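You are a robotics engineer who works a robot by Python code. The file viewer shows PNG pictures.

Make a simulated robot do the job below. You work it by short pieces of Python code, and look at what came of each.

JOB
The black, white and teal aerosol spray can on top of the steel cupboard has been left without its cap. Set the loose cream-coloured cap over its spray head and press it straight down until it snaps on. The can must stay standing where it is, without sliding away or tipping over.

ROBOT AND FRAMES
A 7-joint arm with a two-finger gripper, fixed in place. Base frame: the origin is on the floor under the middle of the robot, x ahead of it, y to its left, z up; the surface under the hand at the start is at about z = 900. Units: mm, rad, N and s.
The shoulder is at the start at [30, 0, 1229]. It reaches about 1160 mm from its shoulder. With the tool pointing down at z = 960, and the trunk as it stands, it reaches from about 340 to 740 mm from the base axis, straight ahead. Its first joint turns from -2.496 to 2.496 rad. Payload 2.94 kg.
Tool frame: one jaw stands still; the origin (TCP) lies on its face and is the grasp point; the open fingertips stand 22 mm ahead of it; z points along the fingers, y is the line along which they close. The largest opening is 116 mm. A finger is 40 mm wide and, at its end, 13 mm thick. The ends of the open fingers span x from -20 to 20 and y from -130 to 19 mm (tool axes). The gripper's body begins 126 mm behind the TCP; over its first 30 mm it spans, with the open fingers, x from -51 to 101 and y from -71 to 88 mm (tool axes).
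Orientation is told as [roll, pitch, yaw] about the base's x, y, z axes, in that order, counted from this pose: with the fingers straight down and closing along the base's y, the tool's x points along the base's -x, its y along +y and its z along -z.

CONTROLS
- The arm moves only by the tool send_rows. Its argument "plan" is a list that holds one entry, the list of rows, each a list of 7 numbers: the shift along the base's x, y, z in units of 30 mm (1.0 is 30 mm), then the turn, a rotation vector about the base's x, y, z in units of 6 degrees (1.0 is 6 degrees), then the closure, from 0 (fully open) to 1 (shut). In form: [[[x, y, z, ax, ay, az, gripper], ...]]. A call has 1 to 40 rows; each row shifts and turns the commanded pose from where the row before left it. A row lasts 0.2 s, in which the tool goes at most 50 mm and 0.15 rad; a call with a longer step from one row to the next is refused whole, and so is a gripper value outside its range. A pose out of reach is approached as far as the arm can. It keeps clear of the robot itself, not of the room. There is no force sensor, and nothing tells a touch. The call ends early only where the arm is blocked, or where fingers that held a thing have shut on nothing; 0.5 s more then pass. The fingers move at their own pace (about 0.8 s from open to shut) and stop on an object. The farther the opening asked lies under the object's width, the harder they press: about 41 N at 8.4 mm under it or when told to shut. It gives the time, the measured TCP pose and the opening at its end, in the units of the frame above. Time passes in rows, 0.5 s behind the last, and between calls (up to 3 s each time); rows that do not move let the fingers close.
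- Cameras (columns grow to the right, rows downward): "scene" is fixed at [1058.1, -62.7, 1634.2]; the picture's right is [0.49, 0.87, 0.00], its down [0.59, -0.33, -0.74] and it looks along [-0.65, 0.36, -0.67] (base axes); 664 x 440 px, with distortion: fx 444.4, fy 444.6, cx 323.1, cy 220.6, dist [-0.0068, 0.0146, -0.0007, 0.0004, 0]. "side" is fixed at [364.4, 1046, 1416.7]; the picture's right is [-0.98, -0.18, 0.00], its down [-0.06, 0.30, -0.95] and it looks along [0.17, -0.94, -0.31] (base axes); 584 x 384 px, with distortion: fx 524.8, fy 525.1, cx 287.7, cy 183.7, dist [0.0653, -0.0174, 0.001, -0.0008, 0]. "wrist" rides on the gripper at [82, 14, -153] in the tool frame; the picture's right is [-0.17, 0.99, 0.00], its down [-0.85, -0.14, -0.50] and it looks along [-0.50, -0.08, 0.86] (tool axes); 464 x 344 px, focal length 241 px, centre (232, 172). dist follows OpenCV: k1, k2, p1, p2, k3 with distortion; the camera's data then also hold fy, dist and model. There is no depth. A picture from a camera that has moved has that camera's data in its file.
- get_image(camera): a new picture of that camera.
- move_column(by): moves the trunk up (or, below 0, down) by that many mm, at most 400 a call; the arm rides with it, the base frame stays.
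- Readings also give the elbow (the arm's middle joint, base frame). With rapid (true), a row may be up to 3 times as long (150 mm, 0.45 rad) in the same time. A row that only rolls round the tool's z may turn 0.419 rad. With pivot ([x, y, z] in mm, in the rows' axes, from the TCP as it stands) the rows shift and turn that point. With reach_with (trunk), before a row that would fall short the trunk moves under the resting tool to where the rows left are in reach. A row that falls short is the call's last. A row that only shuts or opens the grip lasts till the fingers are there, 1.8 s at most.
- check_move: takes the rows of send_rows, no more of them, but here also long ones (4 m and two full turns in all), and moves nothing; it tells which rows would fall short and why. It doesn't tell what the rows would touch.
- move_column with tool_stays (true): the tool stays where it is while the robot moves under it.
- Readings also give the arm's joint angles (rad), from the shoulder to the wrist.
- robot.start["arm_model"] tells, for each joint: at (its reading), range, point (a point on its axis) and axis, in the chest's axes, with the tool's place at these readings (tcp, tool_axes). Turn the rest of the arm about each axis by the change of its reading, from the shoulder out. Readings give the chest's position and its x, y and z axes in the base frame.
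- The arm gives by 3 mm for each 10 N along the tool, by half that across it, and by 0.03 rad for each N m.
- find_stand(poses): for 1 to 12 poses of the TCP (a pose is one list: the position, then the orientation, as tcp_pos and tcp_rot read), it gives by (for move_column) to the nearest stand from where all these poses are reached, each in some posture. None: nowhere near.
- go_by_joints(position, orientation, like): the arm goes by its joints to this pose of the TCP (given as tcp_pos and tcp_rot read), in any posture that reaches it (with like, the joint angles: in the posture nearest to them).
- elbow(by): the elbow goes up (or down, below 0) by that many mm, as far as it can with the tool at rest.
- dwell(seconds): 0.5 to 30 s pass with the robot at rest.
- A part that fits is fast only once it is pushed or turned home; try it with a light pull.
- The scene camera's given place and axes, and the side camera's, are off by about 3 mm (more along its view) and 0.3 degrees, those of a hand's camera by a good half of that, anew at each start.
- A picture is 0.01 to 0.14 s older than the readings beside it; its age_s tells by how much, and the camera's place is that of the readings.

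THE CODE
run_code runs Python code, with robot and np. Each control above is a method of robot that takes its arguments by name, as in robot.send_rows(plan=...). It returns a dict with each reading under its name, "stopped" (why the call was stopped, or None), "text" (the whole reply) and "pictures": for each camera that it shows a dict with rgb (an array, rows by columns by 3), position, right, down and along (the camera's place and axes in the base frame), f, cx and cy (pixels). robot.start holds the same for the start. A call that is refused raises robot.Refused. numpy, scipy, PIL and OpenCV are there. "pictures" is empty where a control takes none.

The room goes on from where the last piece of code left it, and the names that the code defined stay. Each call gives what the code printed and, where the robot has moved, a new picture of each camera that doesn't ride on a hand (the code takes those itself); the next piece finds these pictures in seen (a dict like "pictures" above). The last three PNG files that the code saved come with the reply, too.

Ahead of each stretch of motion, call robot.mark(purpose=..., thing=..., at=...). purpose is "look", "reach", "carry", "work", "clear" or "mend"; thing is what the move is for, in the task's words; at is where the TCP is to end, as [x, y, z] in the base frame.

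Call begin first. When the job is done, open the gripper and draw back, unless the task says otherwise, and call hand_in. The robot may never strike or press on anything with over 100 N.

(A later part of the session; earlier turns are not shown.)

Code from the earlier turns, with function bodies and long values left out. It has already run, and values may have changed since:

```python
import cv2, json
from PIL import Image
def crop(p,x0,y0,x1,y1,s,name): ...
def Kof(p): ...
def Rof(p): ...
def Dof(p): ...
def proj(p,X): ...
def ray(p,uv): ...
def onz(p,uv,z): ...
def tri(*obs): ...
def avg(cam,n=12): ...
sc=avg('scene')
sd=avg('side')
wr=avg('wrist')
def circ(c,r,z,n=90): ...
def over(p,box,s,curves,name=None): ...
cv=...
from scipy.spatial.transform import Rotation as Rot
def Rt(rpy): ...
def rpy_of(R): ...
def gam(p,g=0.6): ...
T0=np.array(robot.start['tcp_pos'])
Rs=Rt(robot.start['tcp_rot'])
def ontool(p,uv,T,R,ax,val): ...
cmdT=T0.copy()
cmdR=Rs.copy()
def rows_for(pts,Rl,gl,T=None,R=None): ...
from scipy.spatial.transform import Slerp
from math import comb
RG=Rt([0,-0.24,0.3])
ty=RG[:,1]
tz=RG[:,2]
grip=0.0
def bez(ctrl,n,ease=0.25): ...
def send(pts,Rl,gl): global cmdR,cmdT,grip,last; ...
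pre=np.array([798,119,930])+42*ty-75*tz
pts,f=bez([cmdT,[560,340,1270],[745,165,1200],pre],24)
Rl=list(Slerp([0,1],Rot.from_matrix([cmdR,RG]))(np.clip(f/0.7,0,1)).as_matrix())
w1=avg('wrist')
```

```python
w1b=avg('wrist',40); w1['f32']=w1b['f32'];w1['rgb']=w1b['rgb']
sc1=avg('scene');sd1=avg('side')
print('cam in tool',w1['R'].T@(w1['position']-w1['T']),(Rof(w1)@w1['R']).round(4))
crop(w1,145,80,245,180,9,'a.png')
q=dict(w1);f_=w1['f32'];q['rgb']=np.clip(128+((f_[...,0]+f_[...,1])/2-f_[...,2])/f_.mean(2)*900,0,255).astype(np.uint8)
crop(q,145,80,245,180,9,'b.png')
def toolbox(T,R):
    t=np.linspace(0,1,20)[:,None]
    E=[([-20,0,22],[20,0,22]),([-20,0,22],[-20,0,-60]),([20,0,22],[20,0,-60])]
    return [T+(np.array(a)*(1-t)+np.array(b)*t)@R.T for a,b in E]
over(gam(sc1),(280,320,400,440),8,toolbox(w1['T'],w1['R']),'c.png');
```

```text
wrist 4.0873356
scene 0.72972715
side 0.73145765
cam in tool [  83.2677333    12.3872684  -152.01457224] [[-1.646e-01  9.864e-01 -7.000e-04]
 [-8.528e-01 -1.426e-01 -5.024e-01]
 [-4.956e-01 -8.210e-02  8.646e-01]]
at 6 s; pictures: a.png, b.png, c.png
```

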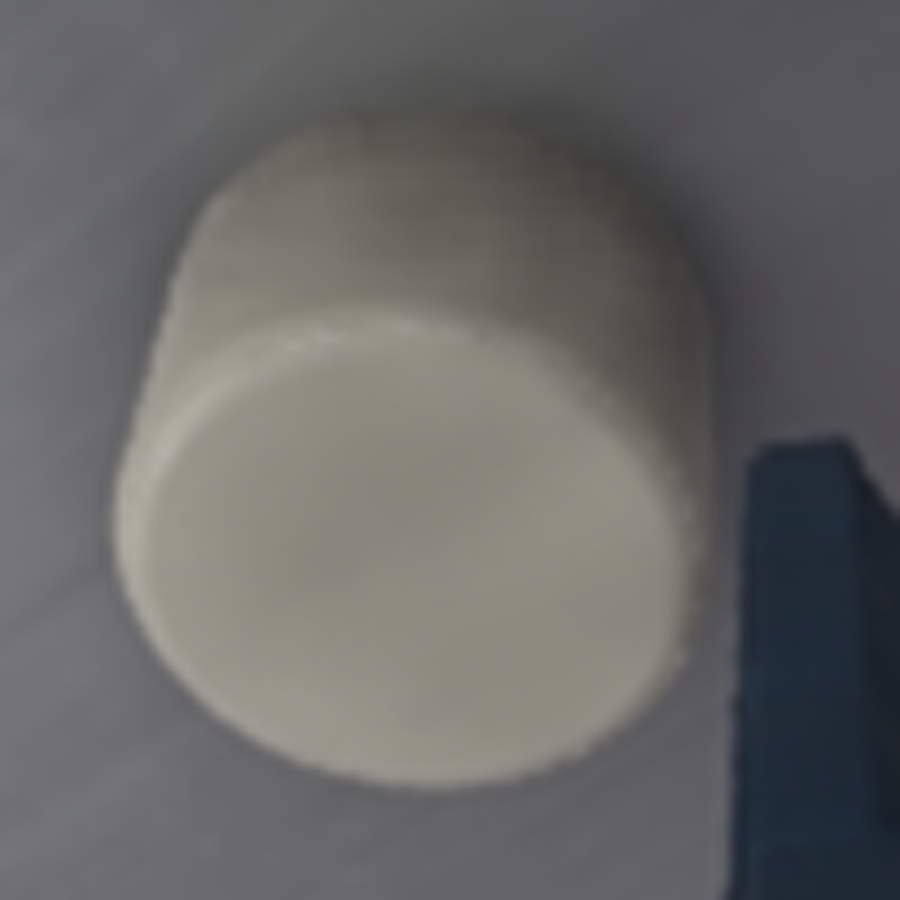

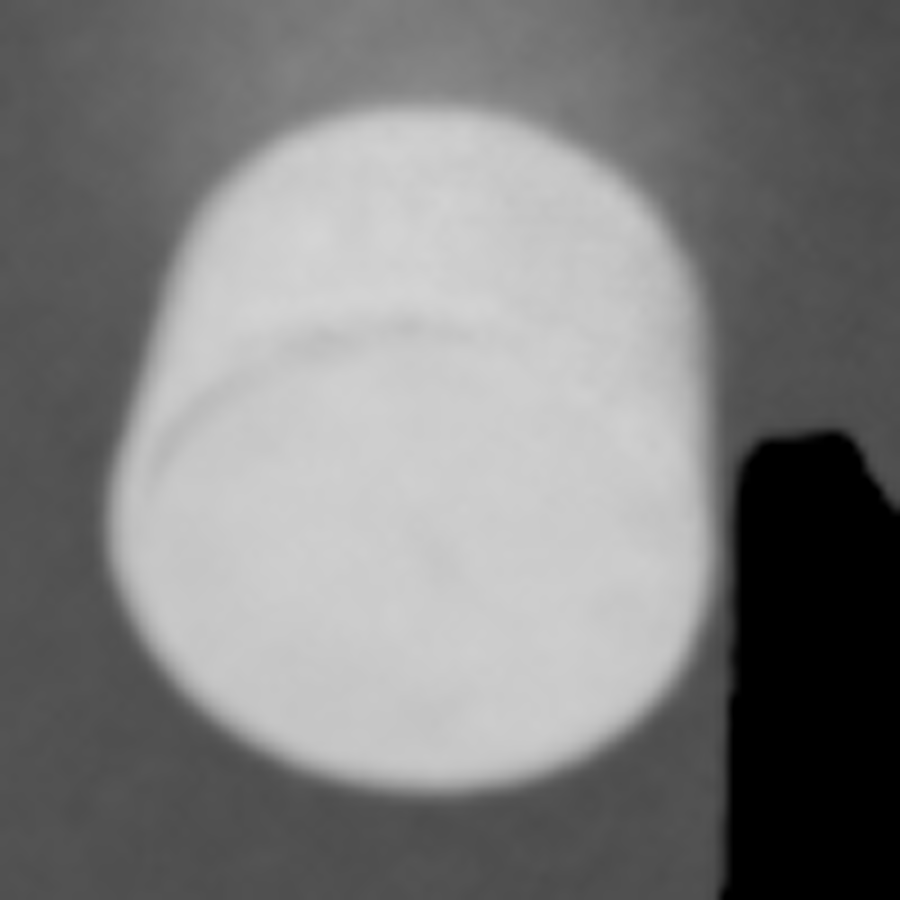

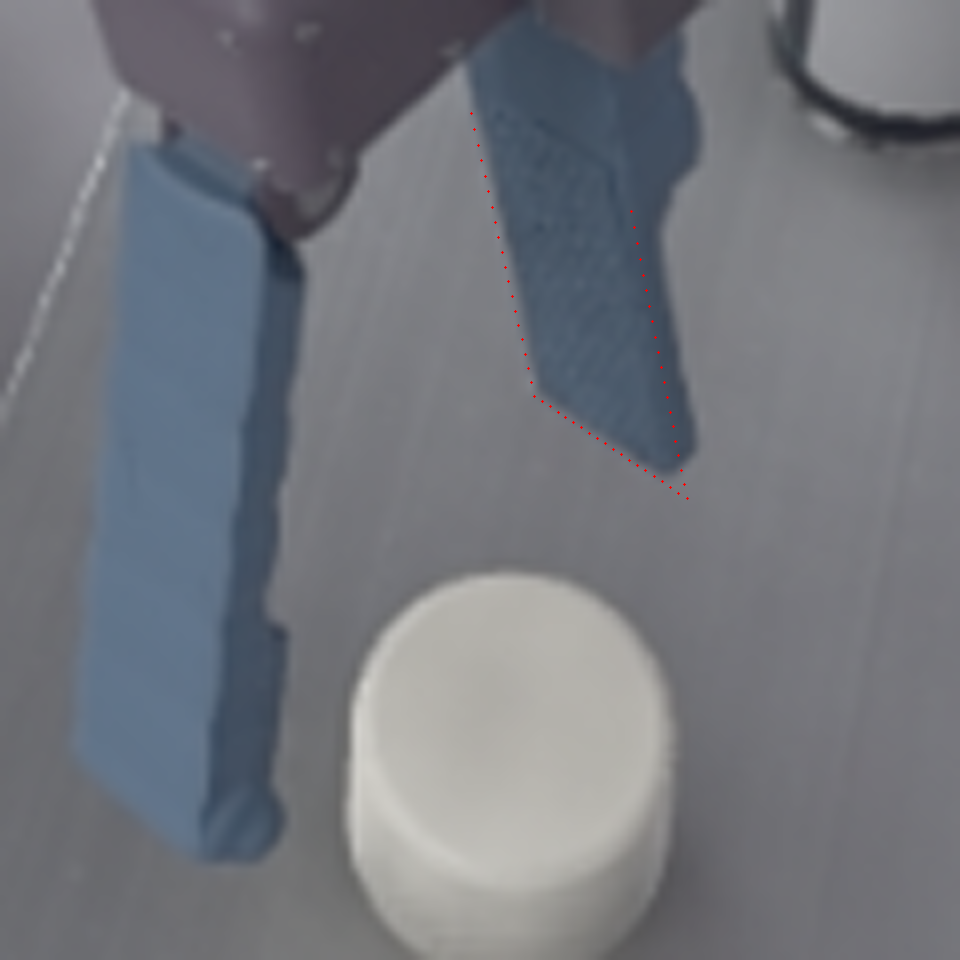

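```python
from scipy.ndimage import map_coordinates, gaussian_filter
from scipy.spatial import ConvexHull
from scipy.optimize import least_squares
def yel(p):
    f=p['f32']; return (f[...,0]+f[...,1])/2*1.06-f[...,2]
def capmodel(c,z0,h,rb,rt,fl=3.0,n=120):
    L=[circ(c,rb,z0,n)]
    for a in np.linspace(0,np.pi/2,5): L.append(circ(c,rt-fl+fl*np.cos(a),z0+h-fl+fl*np.sin(a),n))
    return np.vstack(L)
def hulldist(uv,pts):
    eq=ConvexHull(uv).equations; return (pts@eq[:,:2].T+eq[:,2]).max(1)
def outline(uv,step=1.5):
    v=uv[ConvexHull(uv).vertices];v=np.vstack([v,v[:1]]);s=np.r_[0,np.cumsum(np.linalg.norm(np.diff(v,axis=0),axis=1))]
    q=np.arange(0,s[-1],step);P_=np.c_[np.interp(q,s,v[:,0]),np.interp(q,s,v[:,1])]
    t=np.roll(P_,-1,0)-np.roll(P_,1,0);t/=np.linalg.norm(t,axis=1)[:,None]
    return P_,np.c_[t[:,1],-t[:,0]]
def edges(img,P_,N,w=5,sign=-1,thr=1.0):
    img=gaussian_filter(img,0.6);s=np.arange(-w,w+.01,.1);out=[];
    for p,n in zip(P_,N):
        q=p+s[:,None]*n
        if q[:,1].max()>img.shape[0]-1 or q[:,1].min()<0 or q[:,0].max()>img.shape[1]-1: continue
        v=map_coordinates(img,[q[:,1],q[:,0]],order=3,prefilter=False);g=np.gradient(v,s)
        g=np.abs(g) if sign==0 else sign*g
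        i=g.argmax()
        if 0<i<len(s)-1 and g[i]>thr: out.append(q[i])
    return np.array(out)
def show(p,box,s,pts=None,curves=(),name=None):
    im=over(p,box,s,curves)
    if pts is not None:
        for u,v in pts: cv2.circle(im,(int(round((u-box[0]+.5)*s-.5)),int(round((v-box[1]+.5)*s-.5))),2,(0,255,0),-1)
    if name: Image.fromarray(im).save(name)
    return im
M=capmodel((797,117),900,46,32,31)
E={}
for k,p in dict(w1=w1,wr=wr,sc=sc,sd=sd).items():
    E[k]=edges(yel(p),*outline(proj(p,M)),w=4 if k=='w1' else 3)
E['sd']=E['sd'][E['sd'][:,0]<157]
E['w1']=E['w1'][~((E['w1'][:,0]>224.5))]
cams=dict(w1=w1,wr=wr,sc=sc,sd=sd)
def pert(p,d):
    q=dict(p);q['position']=p['position']+d[:3];R=Rot.from_rotvec(d[3:]).as_matrix()
    for a in('right','down','along'):q[a]=R@p[a]
    return q
sig=dict(w1=[1.2]*3+[.003]*3,wr=[1.2]*3+[.003]*3,sc=[2.5]*3+[.004]*3,sd=[2.5]*3+[.004]*3)
def res(x):
    M=capmodel(x[:2],*x[2:6]);r=[]
    for i,k in enumerate(cams):
        d=x[6+6*i:12+6*i]
        r+=list(hulldist(proj(pert(cams[k],d*sig[k]),M),E[k])/0.5)+list(d)
    return np.array(r+[(x[2]-900)/3])
s=least_squares(res,np.r_[797,117,900,46,32,31,np.zeros(24)],loss='soft_l1',diff_step=None)
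print(s.x[:6].round(2),s.x[6:].reshape(4,6).round(2),np.std(s.fun))
print(np.sqrt(np.diag(np.linalg.inv(s.jac.T@s.jac)))[:6].round(2))
capfit=s.x[:6]
s2=least_squares(lambda x:hulldist(proj(w1,capmodel(x[:2],900,*x[2:])),E['w1']),[797,117,46,32,31],loss='soft_l1');print(s2.x.round(2),np.std(s2.fun))
show(w1,(145,80,245,180),9,E['w1'],[capmodel(s2.x[:2],900,*s2.x[2:])],'a.png');
```

```text
[796.29 116.77 903.57  43.    31.9   31.16] [[ 0.88 -0.24 -0.41 -0.6  -0.09 -0.06]
 [-0.26  0.24  0.83 -0.46 -1.25  0.06]
 [-0.63  0.03 -2.24 -0.21  0.49  0.15]
 [-0.34 -0.02 -0.28  0.53  0.25 -0.56]] 0.7808518352975896
[1.78 1.3  1.93 0.42 0.24 0.23]
[797.64 117.26  43.81  32.46  31.66] 0.11503856899002866
at 6 s; pictures: a.png
```

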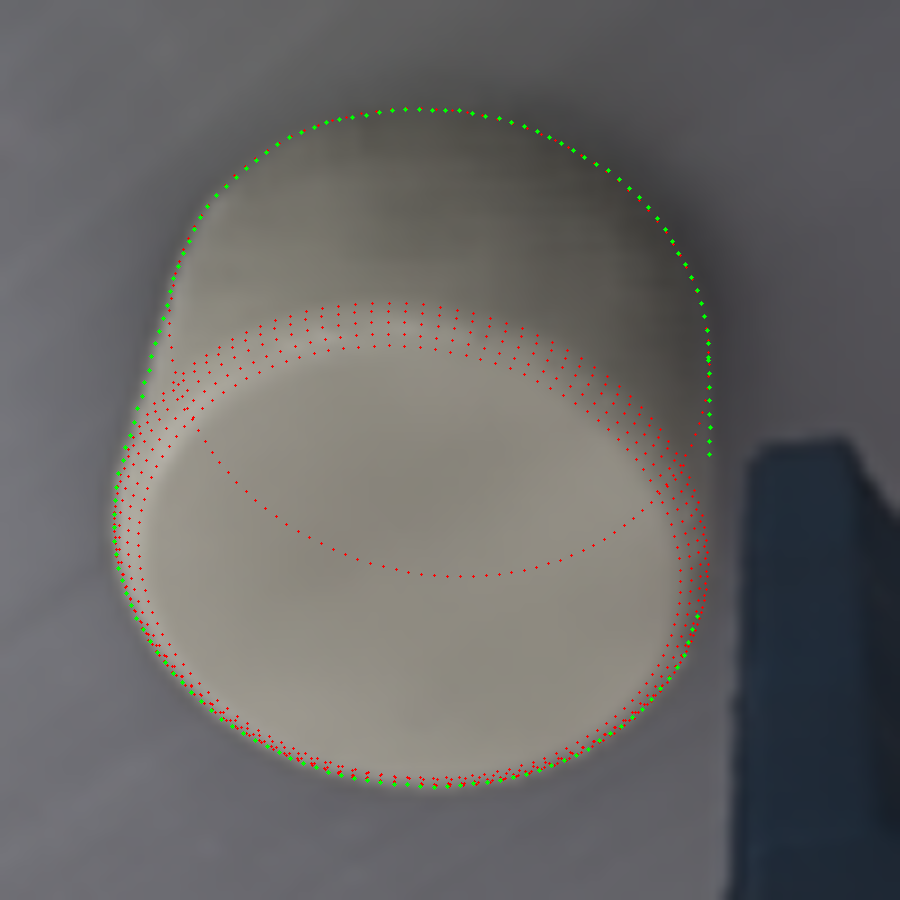

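```python
off=np.array(last['tcp_pos'])-cmdT
gp=np.array([796.7,117,933.5])+34*ty-off
pts,f=bez([cmdT,gp+7*ty-12*tz,gp],8,0.35)
robot.mark(purpose='reach',thing='cream-coloured cap',at=[float(v) for v in gp])
send(pts,[RG]*8,list(0.12+0.1*f))
def wshot(n=30):
    w=avg('wrist',n);w['T']=np.array(last['tcp_pos']);w['R']=Rt(last['tcp_rot'])
    print('cam in tool',(w['R'].T@(w['position']-w['T'])).round(2),(Rof(w)@w['R']).round(4).tolist());return w
w2=wshot()
M=capmodel(capfit[:2],*capfit[2:])
E['w2']=edges(yel(w2),*outline(proj(w2,M)),w=6)
show(w2,(60,90,280,260),4,E['w2'],[M],'a.png');
sc2=avg('scene');crop(gam(sc2),280,330,400,440,8,'b.png')
```

```text
time: 8.3
tcp_pos: [786.9, 150.3, 933.5]
tcp_rot: [0.001, -0.241, 0.297]
width: 89.2
joint angles: [-0.506, 0.574, 0.22, 0.04, 0.136, 0.346, -0.274]
elbow: [506.7, 116.9, 1327.3]
joints allow a turn about the tool's z of: [3.142, -2.967]
trunk travel left (down, up): [-407.0, 83.0]
chest position: [2.7, 1.5, 1313.7]
chest axes: [[1.0, 0.0, -0.0026], [0.0, 1.0, -0.0007], [0.0026, 0.0007, 1.0]]
stopped None cmd [786.7 150.8 931.9] [ 0.   -0.24  0.3 ]
wrist 3.8332503
cam in tool [  85.48   13.87 -152.08] [[-0.1679, 0.9858, -0.0006], [-0.8516, -0.1454, -0.5036], [-0.4966, -0.0841, 0.8639]]
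scene 0.72947854
at 8 s; pictures: scene, side, a.png, b.png
```

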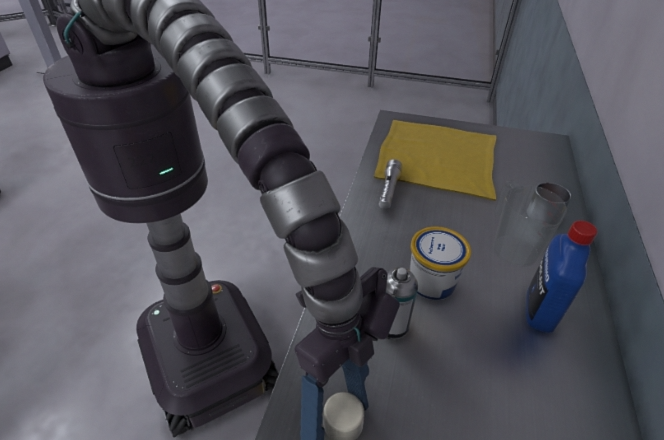

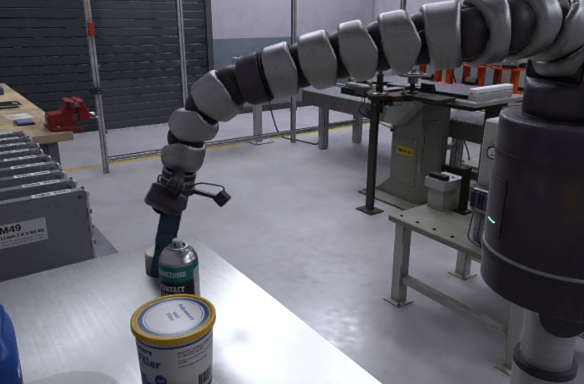

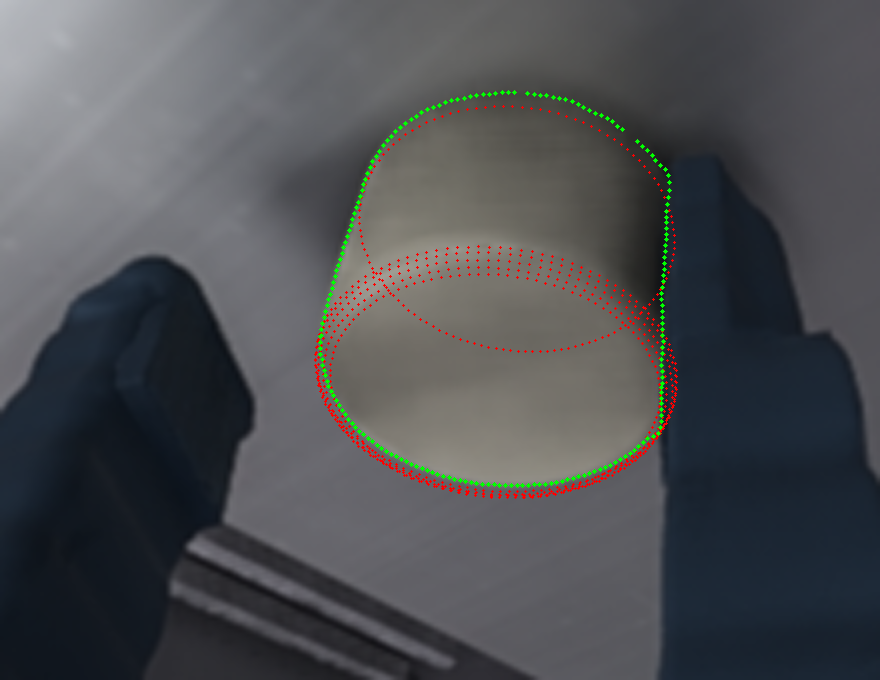

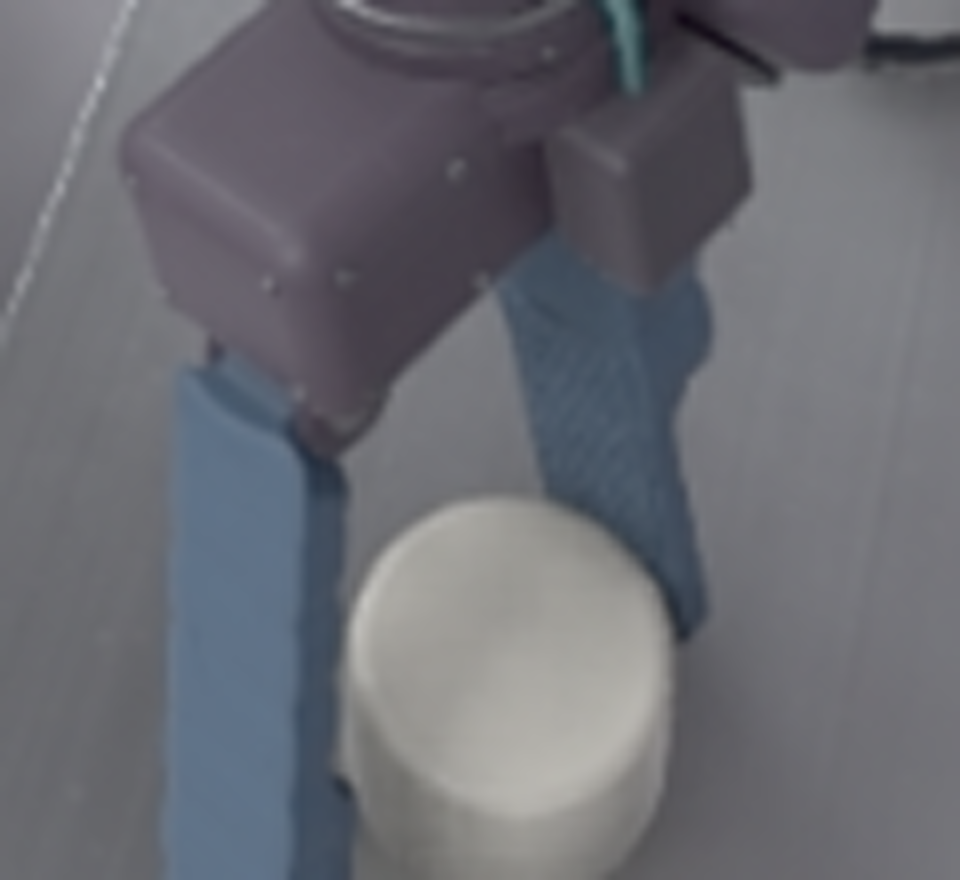

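```python
g=robot.get_image(camera='wrist');print(g['text'],g.keys());print({k:v for k,v in g['pictures']['wrist'].items() if k!='rgb'});print(w2['position'])
w2b=wshot()
print(np.abs(w2b['f32']-w2['f32']).mean())
for w in (w2,w2b):
    e=edges(yel(w),*outline(proj(w,M)),w=6);e=e[e[:,0]<222]
    for z0 in (900,903.5):
        s2=least_squares(lambda x:hulldist(proj(w,capmodel(x[:2],z0,*x[2:])),e),[797,117,46,32,31],loss='soft_l1');print(z0,s2.x.round(2),np.std(s2.fun).round(3))
for z0 in (900,903.5):
    s2=least_squares(lambda x:hulldist(proj(w1,capmodel(x[:2],z0,*x[2:])),E['w1']),[797,117,46,32,31],loss='soft_l1');print('w1',z0,s2.x.round(2),np.std(s2.fun).round(3))
```

```text
taken dict_keys(['stopped', 'text', 'taken', 'pictures'])
{'position': array([ 668.8,  128.5, 1060.8]), 'right': array([-0.1329,  0.9902,  0.0416]), 'down': array([0.7186, 0.0674, 0.6922]), 'along': array([ 0.6827,  0.1219, -0.7205]), 'f': 241.0, 'cx': 232.0, 'cy': 172.0, 'age_s': 0.043}
[ 668.8  128.5 1060.8]
wrist 3.9625392
cam in tool [  85.48   13.87 -152.08] [[-0.1679, 0.9858, -0.0006], [-0.8516, -0.1454, -0.5036], [-0.4966, -0.0841, 0.8639]]
0.16510765
900 [796.25 117.15  43.32  32.68  31.56] 0.168
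903.5 [793.47 117.4   42.41  31.96  30.88] 0.166
900 [796.36 117.14  43.22  32.74  31.58] 0.165
903.5 [793.58 117.39  42.31  32.02  30.9 ] 0.164
w1 900 [797.64 117.26  43.81  32.46  31.66] 0.115
w1 903.5 [795.46 117.44  43.18  31.97  31.19] 0.115
at 8 s; pictures: none, as the robot has not moved
```

```python
g1=cmdT-1.5*ty
robot.mark(purpose='reach',thing='cream-coloured cap',at=[float(v) for v in g1])
send([cmdT-0.8*ty,g1,g1],[RG]*3,[0.33,0.43,0.62])
w3=wshot()
M=capmodel((796.3,117.2),900,43.4,32.6,31.6)
e=edges(yel(w3),*outline(proj(w3,M)),w=8);E['w3']=e[e[:,0]<222]
show(w3,(60,90,280,260),4,E['w3'],[M],'a.png');
sc3=avg('scene');crop(gam(sc3),280,330,400,440,8,'b.png')
def posed(x,dims=(43.4,32.6,31.6)):
    m=capmodel((0,0),0,*dims); return m@Rot.from_rotvec([x[3],x[4],0]).as_matrix().T+x[:3]
def fitpose(w,e,x0):
    s=least_squares(lambda x:hulldist(proj(w,posed(x)),e),x0,loss='soft_l1',f_scale=0.3,x_scale=[1,1,1,.02,.02])
    print(s.x.round(3),np.std(s.fun).round(3),(0.2*np.sqrt(np.diag(np.linalg.inv(s.jac.T@s.jac)))).round(3));return s.x
e=edges(yel(w2),*outline(proj(w2,M)),w=6);E['w2']=e[e[:,0]<222]
fitpose(w2,E['w2'],[796,117,900,0,0]);fitpose(w3,E['w3'],[796,117,900,0,0]);
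```

```text
time: 10.3
tcp_pos: [784.4, 147.6, 933.5]
tcp_rot: [0.001, -0.239, 0.295]
width: 64.6
joint angles: [-0.503, 0.574, 0.22, 0.038, 0.134, 0.349, -0.274]
elbow: [509.0, 114.0, 1327.4]
joints allow a turn about the tool's z of: [3.316, -2.967]
trunk travel left (down, up): [-407.0, 83.0]
chest position: [2.6, 1.5, 1313.7]
chest axes: [[1.0, 0.0, -0.0025], [0.0, 1.0, -0.0007], [0.0025, 0.0007, 1.0]]
stopped None cmd [787.2 149.4 931.9] [ 0.   -0.24  0.3 ]
wrist 4.7555966
cam in tool [  81.12   13.44 -151.09] [[-0.1656, 0.9862, 0.0008], [-0.8523, -0.1427, -0.5033], [-0.4962, -0.084, 0.8641]]
scene 0.7292002
[ 7.96765e+02  1.16925e+02  8.99674e+02 -9.00000e-03 -2.60000e-02] 0.14 [0.113 0.054 0.069 0.002 0.005]
[ 7.99092e+02  1.16674e+02  9.00132e+02  8.00000e-03 -1.20000e-02] 0.165 [0.127 0.058 0.08  0.002 0.005]
at 10 s; pictures: scene, side, a.png, b.png
```

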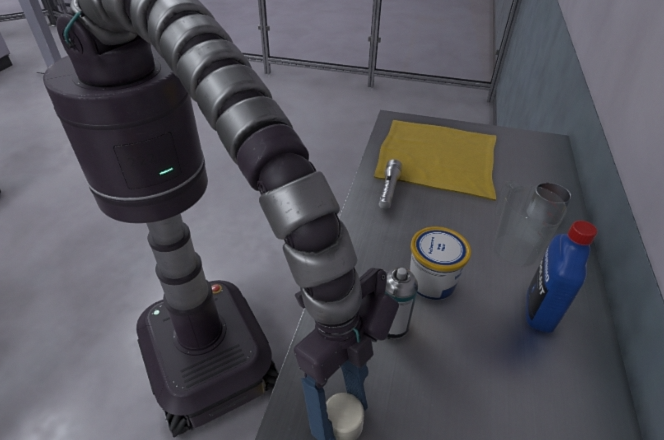

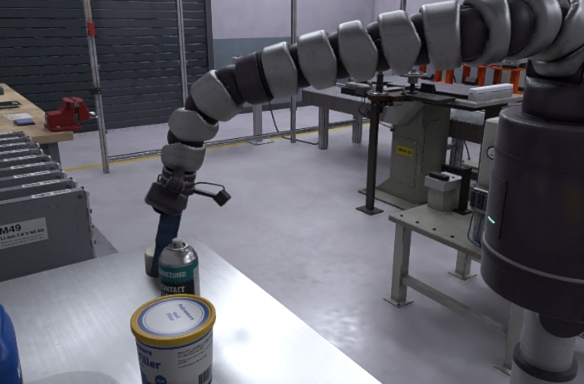

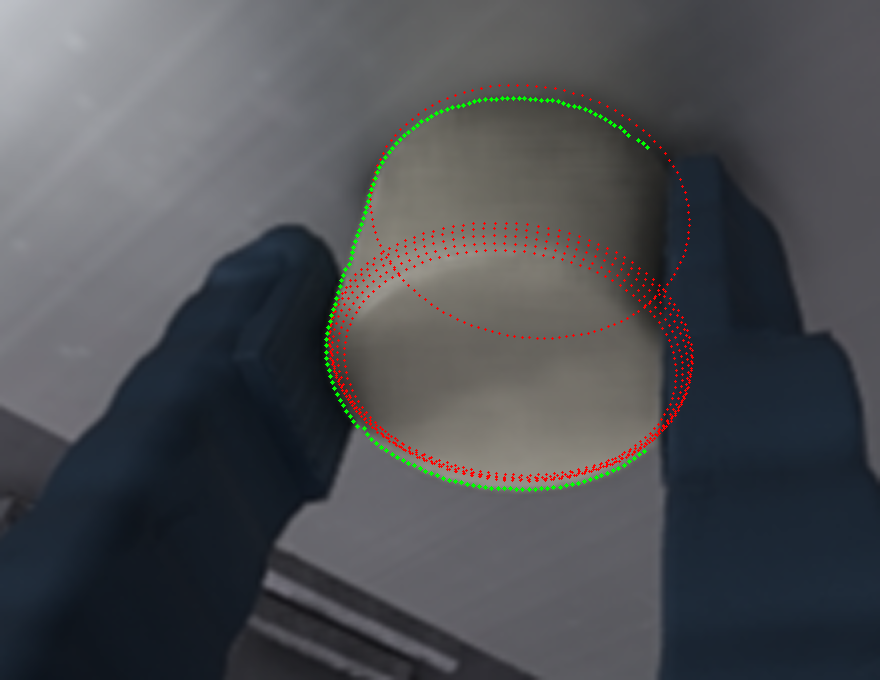

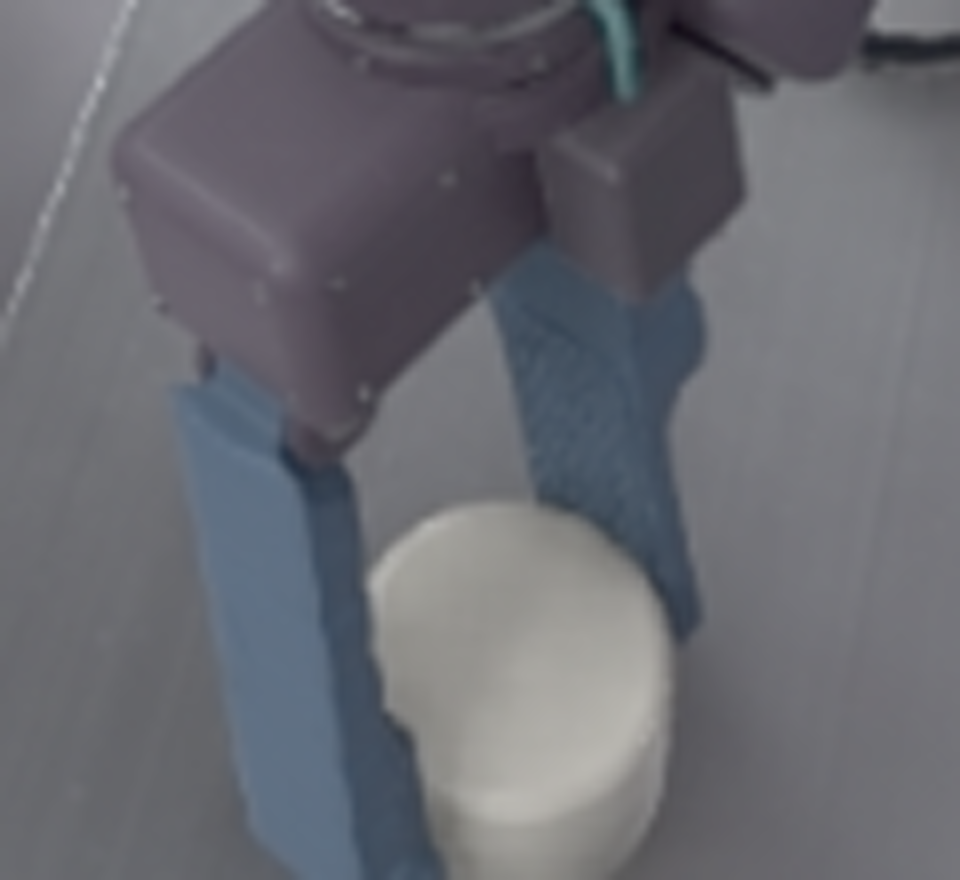

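```python
gT=cmdT.copy()
capoff=np.array([797.3,117,900])-gT   # cap's bottom centre from commanded TCP
h1=np.array([684+24,298-12,1112])-capoff
pts,f=bez([cmdT,cmdT+[-3,0,110],h1+[40,-75,18],h1],15,0.3)
print((pts+capoff).round())
c=robot.check_move(plan=[rows_for(pts,[RG]*15,[grip]*15)])['text'];print(c)
if c.startswith('every'):
    robot.mark(purpose='carry',thing='cream-coloured cap',at=[float(v) for v in h1])
    send(pts,[RG]*15,[grip]*15)
    w4=wshot(40);sc4=avg('scene');sd4=avg('side')
    crop(gam(w4,.8),100,0,320,230,4,'a.png')
    crop(gam(sc4),340,200,470,350,6,'b.png')
    crop(gam(sd4,.8),120,160,240,310,6,'c.png')
```

```text
[[ 797.  117.  905.]
 [ 796.  118.  918.]
 [ 795.  121.  938.]
 [ 791.  126.  963.]
 [ 787.  135.  988.]
 [ 781.  146. 1012.]
 [ 774.  159. 1034.]
 [ 766.  174. 1055.]
 [ 757.  191. 1074.]
 [ 748.  210. 1090.]
 [ 737.  231. 1103.]
 [ 726.  252. 1111.]
 [ 716.  270. 1114.]
 [ 710.  282. 1113.]
 [ 708.  286. 1112.]]
every row is in reach
time: 13.7
tcp_pos: [697.9, 318.1, 1144.7]
tcp_rot: [0.001, -0.239, 0.295]
width: 64.6
joint angles: [-0.731, 0.379, 0.194, 0.161, -0.197, 0.367, 0.129]
elbow: [430.9, 210.0, 1525.4]
joints allow a turn about the tool's z of: [2.967, -3.142]
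trunk travel left (down, up): [-407.0, 83.0]
chest position: [2.8, 2.2, 1313.1]
chest axes: [[1.0, 0.0, -0.0021], [0.0, 1.0, -0.0013], [0.0021, 0.0013, 1.0]]
stopped None cmd [ 697.9  318.4 1143.9] [ 0.   -0.24  0.3 ]
wrist 3.8727026
cam in tool [  82.9    11.9  -152.86] [[-0.1642, 0.9864, 0.0013], [-0.8527, -0.1413, -0.503], [-0.496, -0.0836, 0.8643]]
scene 0.72996604
side 0.7301095
at 14 s; pictures: scene, side, a.png, b.png, c.png
```

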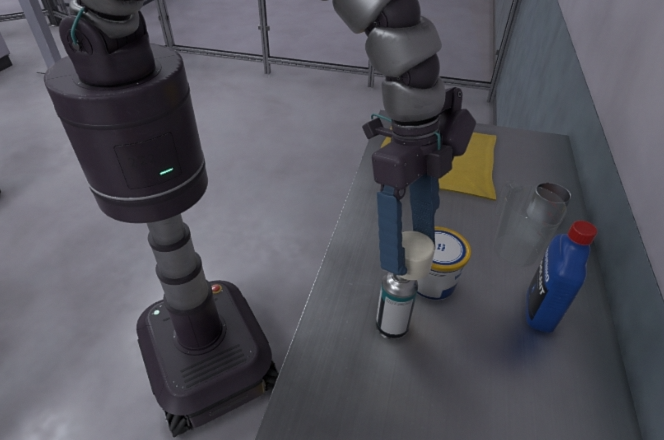

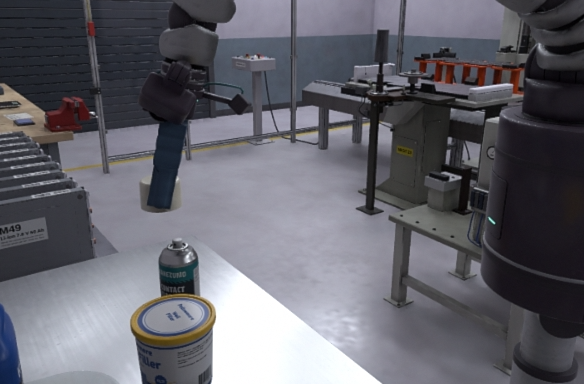

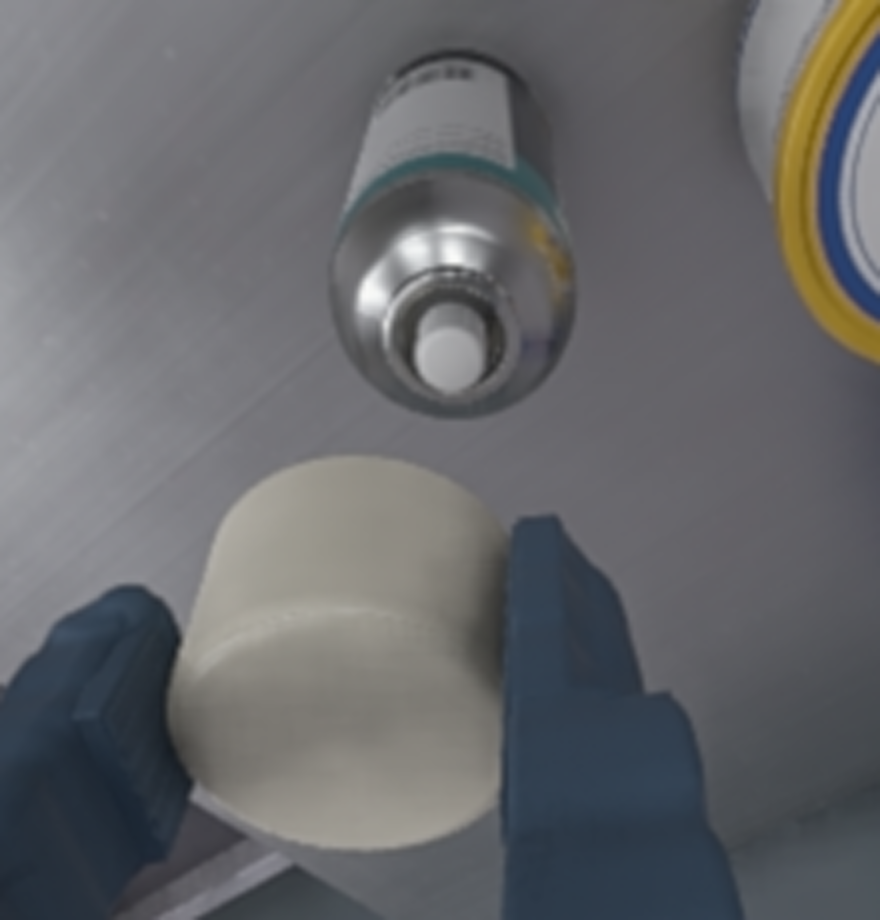

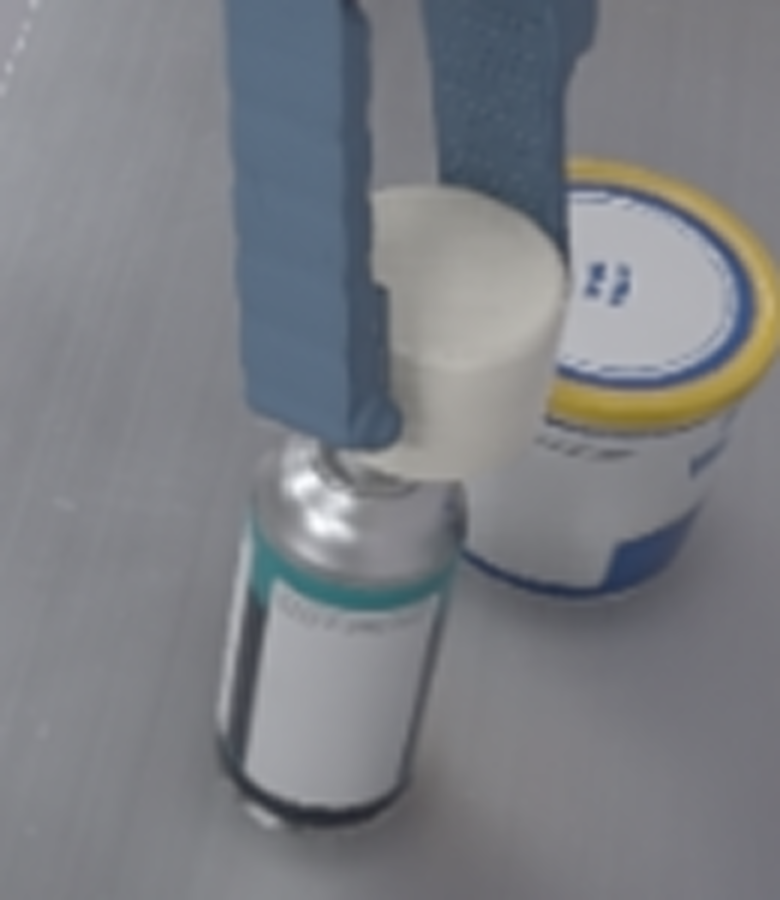

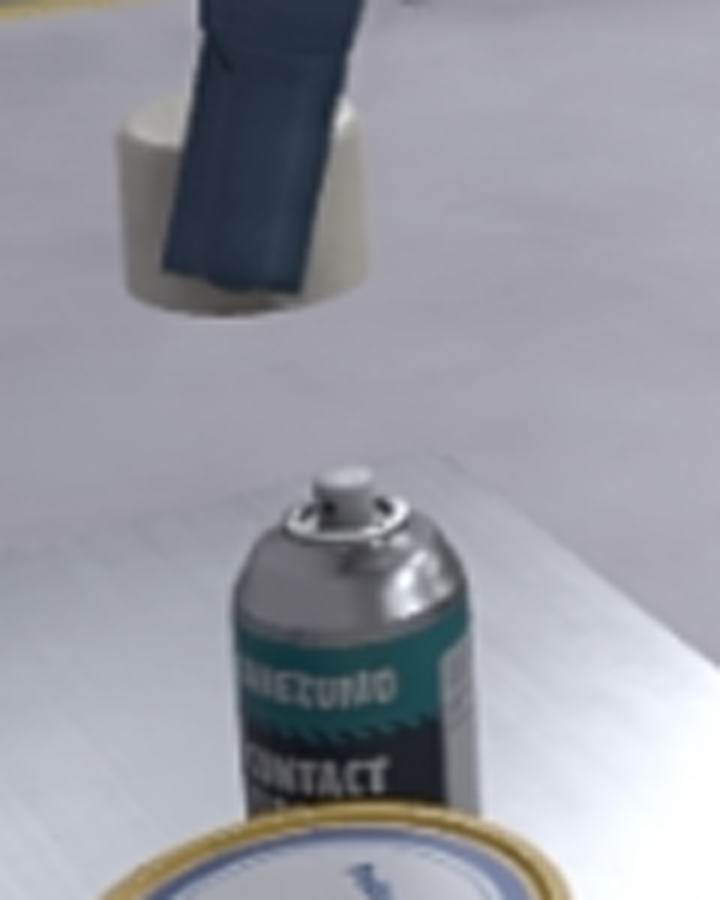

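```python
x0=np.r_[cmdT+capoff,0,0]
e=edges(yel(w4),*outline(proj(w4,posed(x0))),w=8);E['w4']=e[(e[:,0]<222)]
x4=fitpose(w4,E['w4'],x0)
e=edges(yel(sd4),*outline(proj(sd4,posed(x4)),1.0),w=4);E['sd4']=e
e=edges(yel(sc4),*outline(proj(sc4,posed(x4)),1.0),w=4);E['sc4']=e
a=show(gam(sd4),(130,165,195,225),10,E['sd4'],[posed(x4)]);b=show(gam(sc4),(380,225,445,285),10,E['sc4'],[posed(x4)])
Image.fromarray(np.hstack([a,b])).save('a.png')
crop(gam(w4,.8),170,0,255,115,9,'b.png')
print(tri((sc,(401.5,270.8)),(sd,(176.8,239.3)),(w4,(211.9,89.2))))
print(tri((sc,(401.5,270.8)),(w4,(211.9,89.2))))
print(tri((sd,(176.8,239.3)),(w4,(211.9,89.2))))
crop(gam(sd4,.8),150,230,210,300,14,'c.png')
```

```text
[ 7.104380e+02  2.852370e+02  1.113114e+03  5.000000e-03 -1.900000e-02] 0.342 [0.117 0.054 0.072 0.002 0.005]
(array([ 683.22160145,  298.626865  , 1061.69882843]), [array([ 0.13, -0.04]), array([1.41, 0.57]), array([0.05, 2.67])])
(array([ 681.8386479 ,  298.9093978 , 1059.91749916]), [array([-0.34,  0.05]), array([0.52, 0.41])])
(array([ 683.17963023,  298.83778189, 1061.86453404]), [array([1.38, 0.54]), array([0.28, 2.73])])
at 14 s; pictures: a.png, b.png, c.png
```

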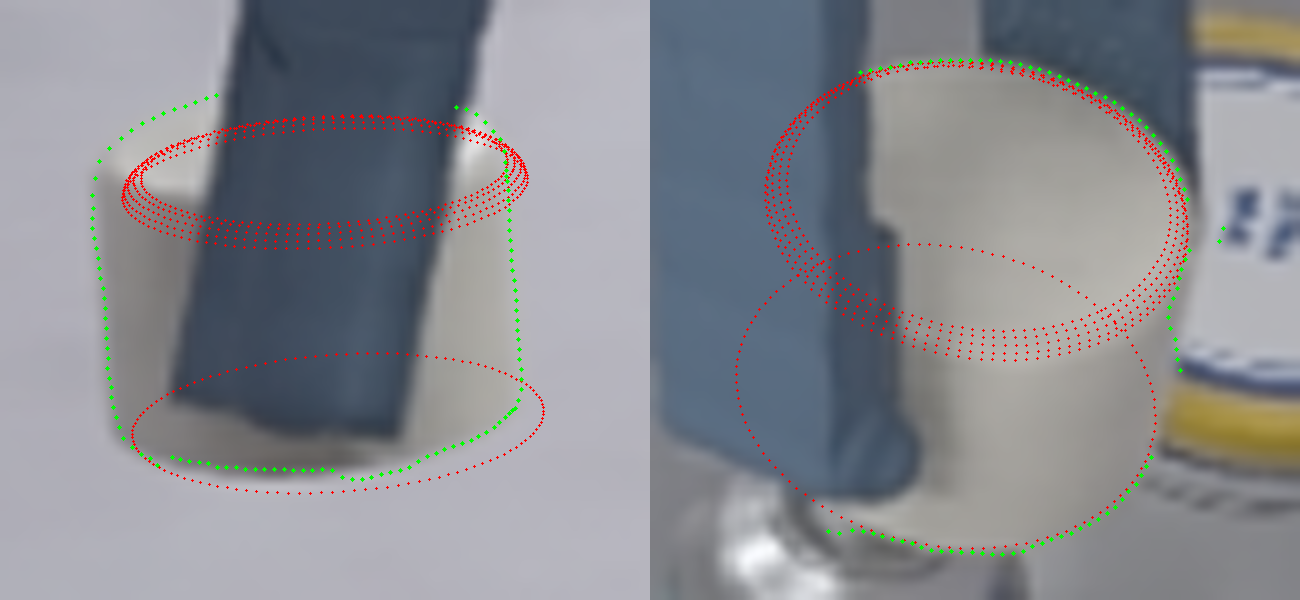

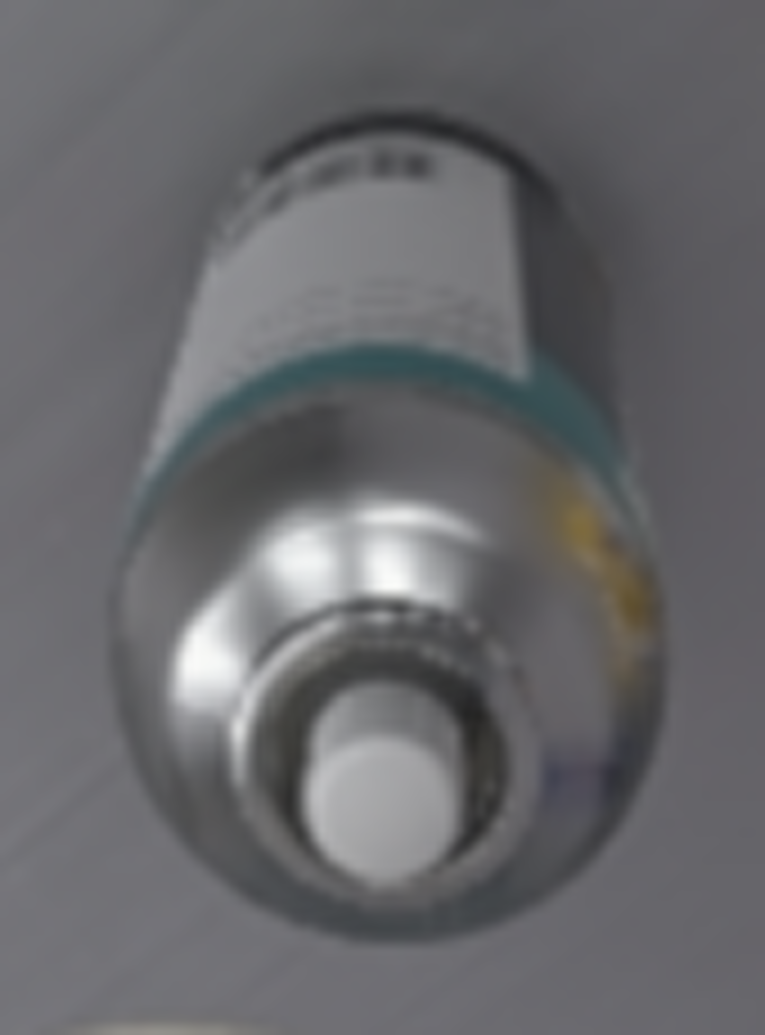

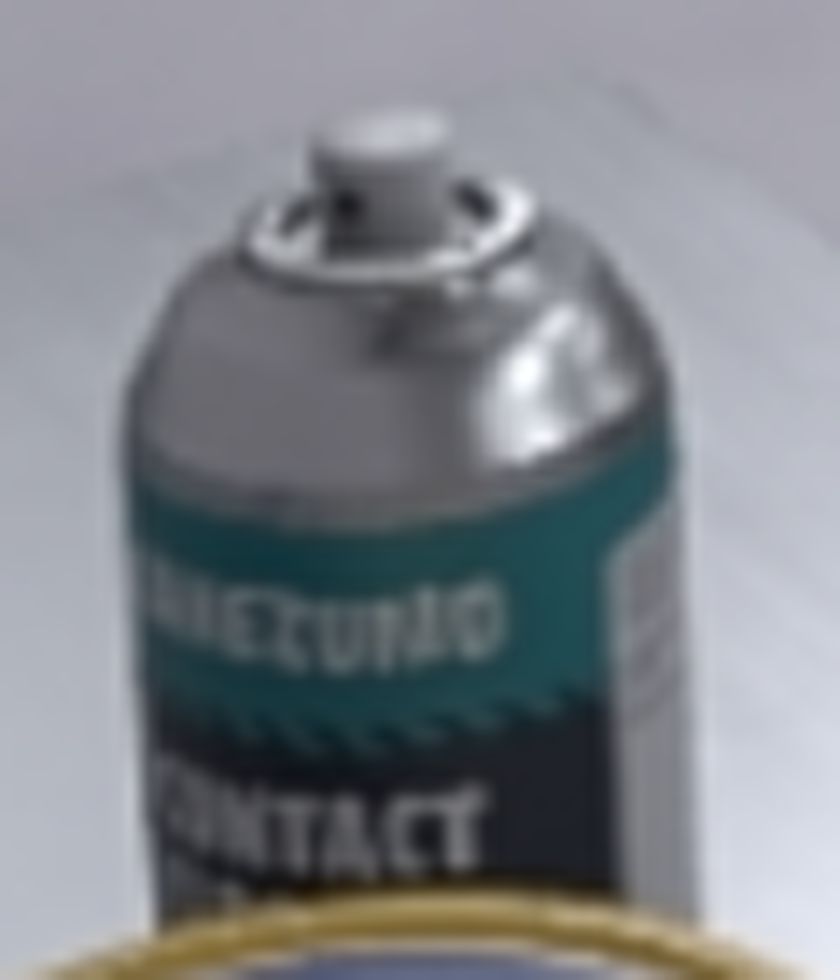

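```python
def teal(p):
    f=p['f32']; return (f[...,1]+f[...,2])/2-f[...,0]
def lum(p): return p['f32'].mean(2)
c0=(683,298.7)
def near_arc(p,c,r,z,half=1.2,n=40):
    a0=np.arctan2(p['position'][1]-c[1],p['position'][0]-c[0]);a=a0+np.linspace(-half,half,n)
    X=np.c_[c[0]+r*np.cos(a),c[1]+r*np.sin(a),np.full(n,z)];uv=proj(p,X)
    t=np.gradient(uv,axis=0);N=np.c_[t[:,1],-t[:,0]];N/=np.linalg.norm(N,axis=1)[:,None]
    N*=np.sign(((uv-proj(p,[c[0],c[1],z]))*N).sum(1))[:,None]
    return uv,N
TE={k:edges(teal(p),*near_arc(p,c0,31.5,1028),w=3,sign=1,thr=2) for k,p in dict(w4=w4,sc=sc,sd=sd).items()}
def canmodel(c,z0,zs,r): return np.vstack([circ(c,r,z0+3,120),circ(c,r,zs,120),circ(c,r-.3,zs+2.5,120)])
CM=canmodel(c0,900,1028,31.5)
SE={}
e=edges(lum(sd),*outline(proj(sd,CM),1.0),w=3,sign=1,thr=5);SE['sd']=e[(e[:,1]>262)&(e[:,1]<292)&((e[:,0]<170)|(e[:,1]<265))]
e=edges(lum(w4),*outline(proj(w4,CM),1.5),w=4,sign=1,thr=2);SE['w4']=e[(e[:,1]>68)]
BE={k:edges(lum(p),*near_arc(p,c0,31.5,909,0.7,20),w=3,sign=-1,thr=6) for k,p in dict(w4=w4,sc=sc).items()}
e=E['sd4'];E['sd4c']=e[~((e[:,0]>143)&(e[:,0]<171)&(e[:,1]>200))]
e=E['sc4'];E['sc4c']=e[(e[:,0]>401.5)&(e[:,0]<434)&~((e[:,1]>252)&(e[:,1]<266))]
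NZ=dict(w4=(211.9,89.8),sc=(401.35,270.95),sd=(176.75,239.04),wr=(156.25,273.75))
W=dict(wr=wr,w1=w1,w2=w2,w4=w4)
def camset(x):
    C={'sc':pert(sc,x[0:6]*([2,2,2]+[.004]*3)),'sd':pert(sd,x[6:12]*([2,3,2]+[.004]*3))}
    for i,(k,w) in enumerate(W.items()):
        d=x[18+6*i:24+6*i]*([1,1,.7]+[.0015]*3)
        d=d+np.r_[w['R']@x[12:15]*1.3,w['R']@x[15:18]*.003]
        C[k]=pert(w,d)
    return C
def res(x,v=False):
    C=camset(x[17:]);dims=x[3:6];r={}
    M=capmodel(x[:2],x[2],*dims)
    for k in('w1','w2','sc'): r['cap'+k]=hulldist(proj(C[k],M),E[k])/0.8
    M=posed(x[6:11]*[1,1,1,.01,.01],dims)
    for k,kk in(('w4','w4'),('sd','sd4c'),('sc','sc4c')): r['hand'+k]=hulldist(proj(C[k],M),E[kk])/0.6
    c=x[11:13];rr,zs,zn,zb=x[13:17]
    for k in TE: r['teal'+k]=hulldist(proj(C[k],circ(c,rr,zs,120)),TE[k])/0.8
    for k in BE: r['base'+k]=hulldist(proj(C[k],circ(c,rr,zb,120)),BE[k])/1.0
    for k in SE: r['sil'+k]=hulldist(proj(C[k],canmodel(c,x[2],zs,rr)),SE[k])/1.0
    for k in NZ: r['nz'+k]=(proj(C[k],[c[0],c[1],zn])[0]-NZ[k])/0.3
    r['pr']=x[17:];r['z']=np.array([(x[2]-900)/3])
    if v:
        for k in r: print(k,len(r[k]),r[k].mean().round(2),r[k].std().round(2))
    return np.concatenate(list(r.values()))
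xi=np.r_[797,117,900,43.4,32.6,31.6,x4[:3],0,0,683,298.7,31.5,1028,1061,909,np.zeros(42)]
s=least_squares(lambda d:res(xi+d-1),np.ones(len(xi)),loss='soft_l1',diff_step=1e-3);X=xi+s.x-1
np.set_printoptions(suppress=True,linewidth=160)
res(X,True);print(X[:17].round(2));print(X[17:].reshape(-1,6).round(2))
Cv=np.linalg.inv(s.jac.T@s.jac);print(np.sqrt(np.diag(Cv))[:17].round(2))
print('can - cap',X[11:13]-X[6:8],[np.sqrt(Cv[a,a]+Cv[b,b]-2*Cv[a,b]) for a,b in((6,11),(7,12))])
C=camset(X[17:]);cu=[posed(X[6:11]*[1,1,1,.01,.01],X[3:6]),canmodel(X[11:13],X[2],X[14],X[13]),circ(X[11:13],8,X[15],30)]
def wi(c,p): q=dict(c);q['rgb']=p['rgb'];q['f32']=p['f32'];return q
show(gam(C['w4'],.8),(120,0,270,220),4,np.vstack([TE['w4'],SE['w4'],BE['w4'],E['w4']]),cu,'a.png')
show(gam(wi(C['sd'],sd4),.8),(120,160,240,310),6,np.vstack([TE['sd'],SE['sd']]),cu,'b.png')
show(gam(C['sc'],.8),(365,255,435,345),9,np.vstack([TE['sc'],BE['sc']]),cu[1:],'c.png');
```

```text
Traceback (most recent call last):
  File "code16", line 46, in <module>
    s=least_squares(lambda d:res(xi+d-1),np.ones(len(xi)),loss='soft_l1',diff_step=1e-3);X=xi+s.x-1
  File "code16", line 46, in <lambda>
    s=least_squares(lambda d:res(xi+d-1),np.ones(len(xi)),loss='soft_l1',diff_step=1e-3);X=xi+s.x-1
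                             ~~~^^^^^^^^
  File "code16", line 31, in res
    C=camset(x[17:]);dims=x[3:6];r={}
  File "code16", line 27, in camset
    d=d+np.r_[w['R']@x[12:15]*1.3,w['R']@x[15:18]*.003]
              ~^^^^^
KeyError: 'R'
at 14 s; pictures: none, as the robot has not moved
```

```python
wr['R']=Rs;wr['T']=T0
s=least_squares(lambda d:res(xi+d-1),np.ones(len(xi)),loss='soft_l1',diff_step=1e-4);X=xi+s.x-1
np.set_printoptions(suppress=True,linewidth=160)
res(X,True);print(X[:17].round(2));print(X[17:].reshape(-1,6).round(2))
Cv=np.linalg.inv(s.jac.T@s.jac);print(np.sqrt(np.diag(Cv))[:17].round(2))
print('can - cap',X[11:13]-X[6:8],[np.sqrt(Cv[a,a]+Cv[b,b]-2*Cv[a,b]) for a,b in((6,11),(7,12))])
C=camset(X[17:]);cu=[posed(X[6:11]*[1,1,1,.01,.01],X[3:6]),canmodel(X[11:13],X[2],X[14],X[13]),circ(X[11:13],8,X[15],30)]
def wi(c,p): q=dict(c);q['rgb']=p['rgb'];q['f32']=p['f32'];return q
show(gam(C['w4'],.8),(120,0,270,220),4,np.vstack([TE['w4'],SE['w4'],BE['w4'],E['w4']]),cu,'a.png')
show(gam(wi(C['sd'],sd4),.8),(120,160,240,310),6,np.vstack([TE['sd'],SE['sd']]),cu,'b.png')
show(gam(C['sc'],.8),(365,255,435,345),9,np.vstack([TE['sc'],BE['sc']]),cu[1:],'c.png');
```

```text
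capw1 142 0.0 0.16
capw2 152 0.01 0.25
capsc 76 -0.17 0.78
handw4 150 0.05 0.56
handsd 88 -0.09 0.4
handsc 73 0.08 0.31
tealw4 38 -0.49 0.95
tealsc 40 -0.17 0.26
tealsd 40 0.18 0.34
basew4 17 0.3 0.72
basesc 12 -0.3 0.14
silsd 29 -0.47 1.25
silw4 75 0.18 0.17
nzw4 2 0.5 0.44
nzsc 2 0.18 0.97
nzsd 2 0.74 0.26
nzwr 2 0.16 0.15
pr 42 -0.02 0.6
z 1 -0.68 0.0
[ 798.58  117.84  897.95   44.46   32.7    31.84  711.44  286.08 1110.93    0.71   -0.83  683.01  299.92   31.59 1023.81 1057.74  910.82]
[[-0.04  0.07  2.31 -1.08 -1.27 -0.19]
 [-0.12 -0.93 -0.42  1.67  0.   -0.41]
 [-0.07  0.33  0.05 -0.39 -0.73 -0.06]
 [ 0.29 -0.03  0.27 -0.16 -0.44  0.09]
 [-0.51 -0.09 -0.17 -0.24  0.26 -0.03]
 [ 0.76  0.15  0.14  0.12 -0.09  0.04]
 [-0.37  0.17 -0.29  0.46  0.03  0.01]]
[1.53 1.53 1.5  0.27 0.14 0.15 1.4  1.52 1.45 0.64 0.81 1.43 1.57 0.14 1.59 1.58 2.25]
can - cap [-28.42488693  13.83467998] [np.float64(0.2823726256533882), np.float64(0.31486107453884443)]
at 14 s; pictures: a.png, b.png, c.png
```

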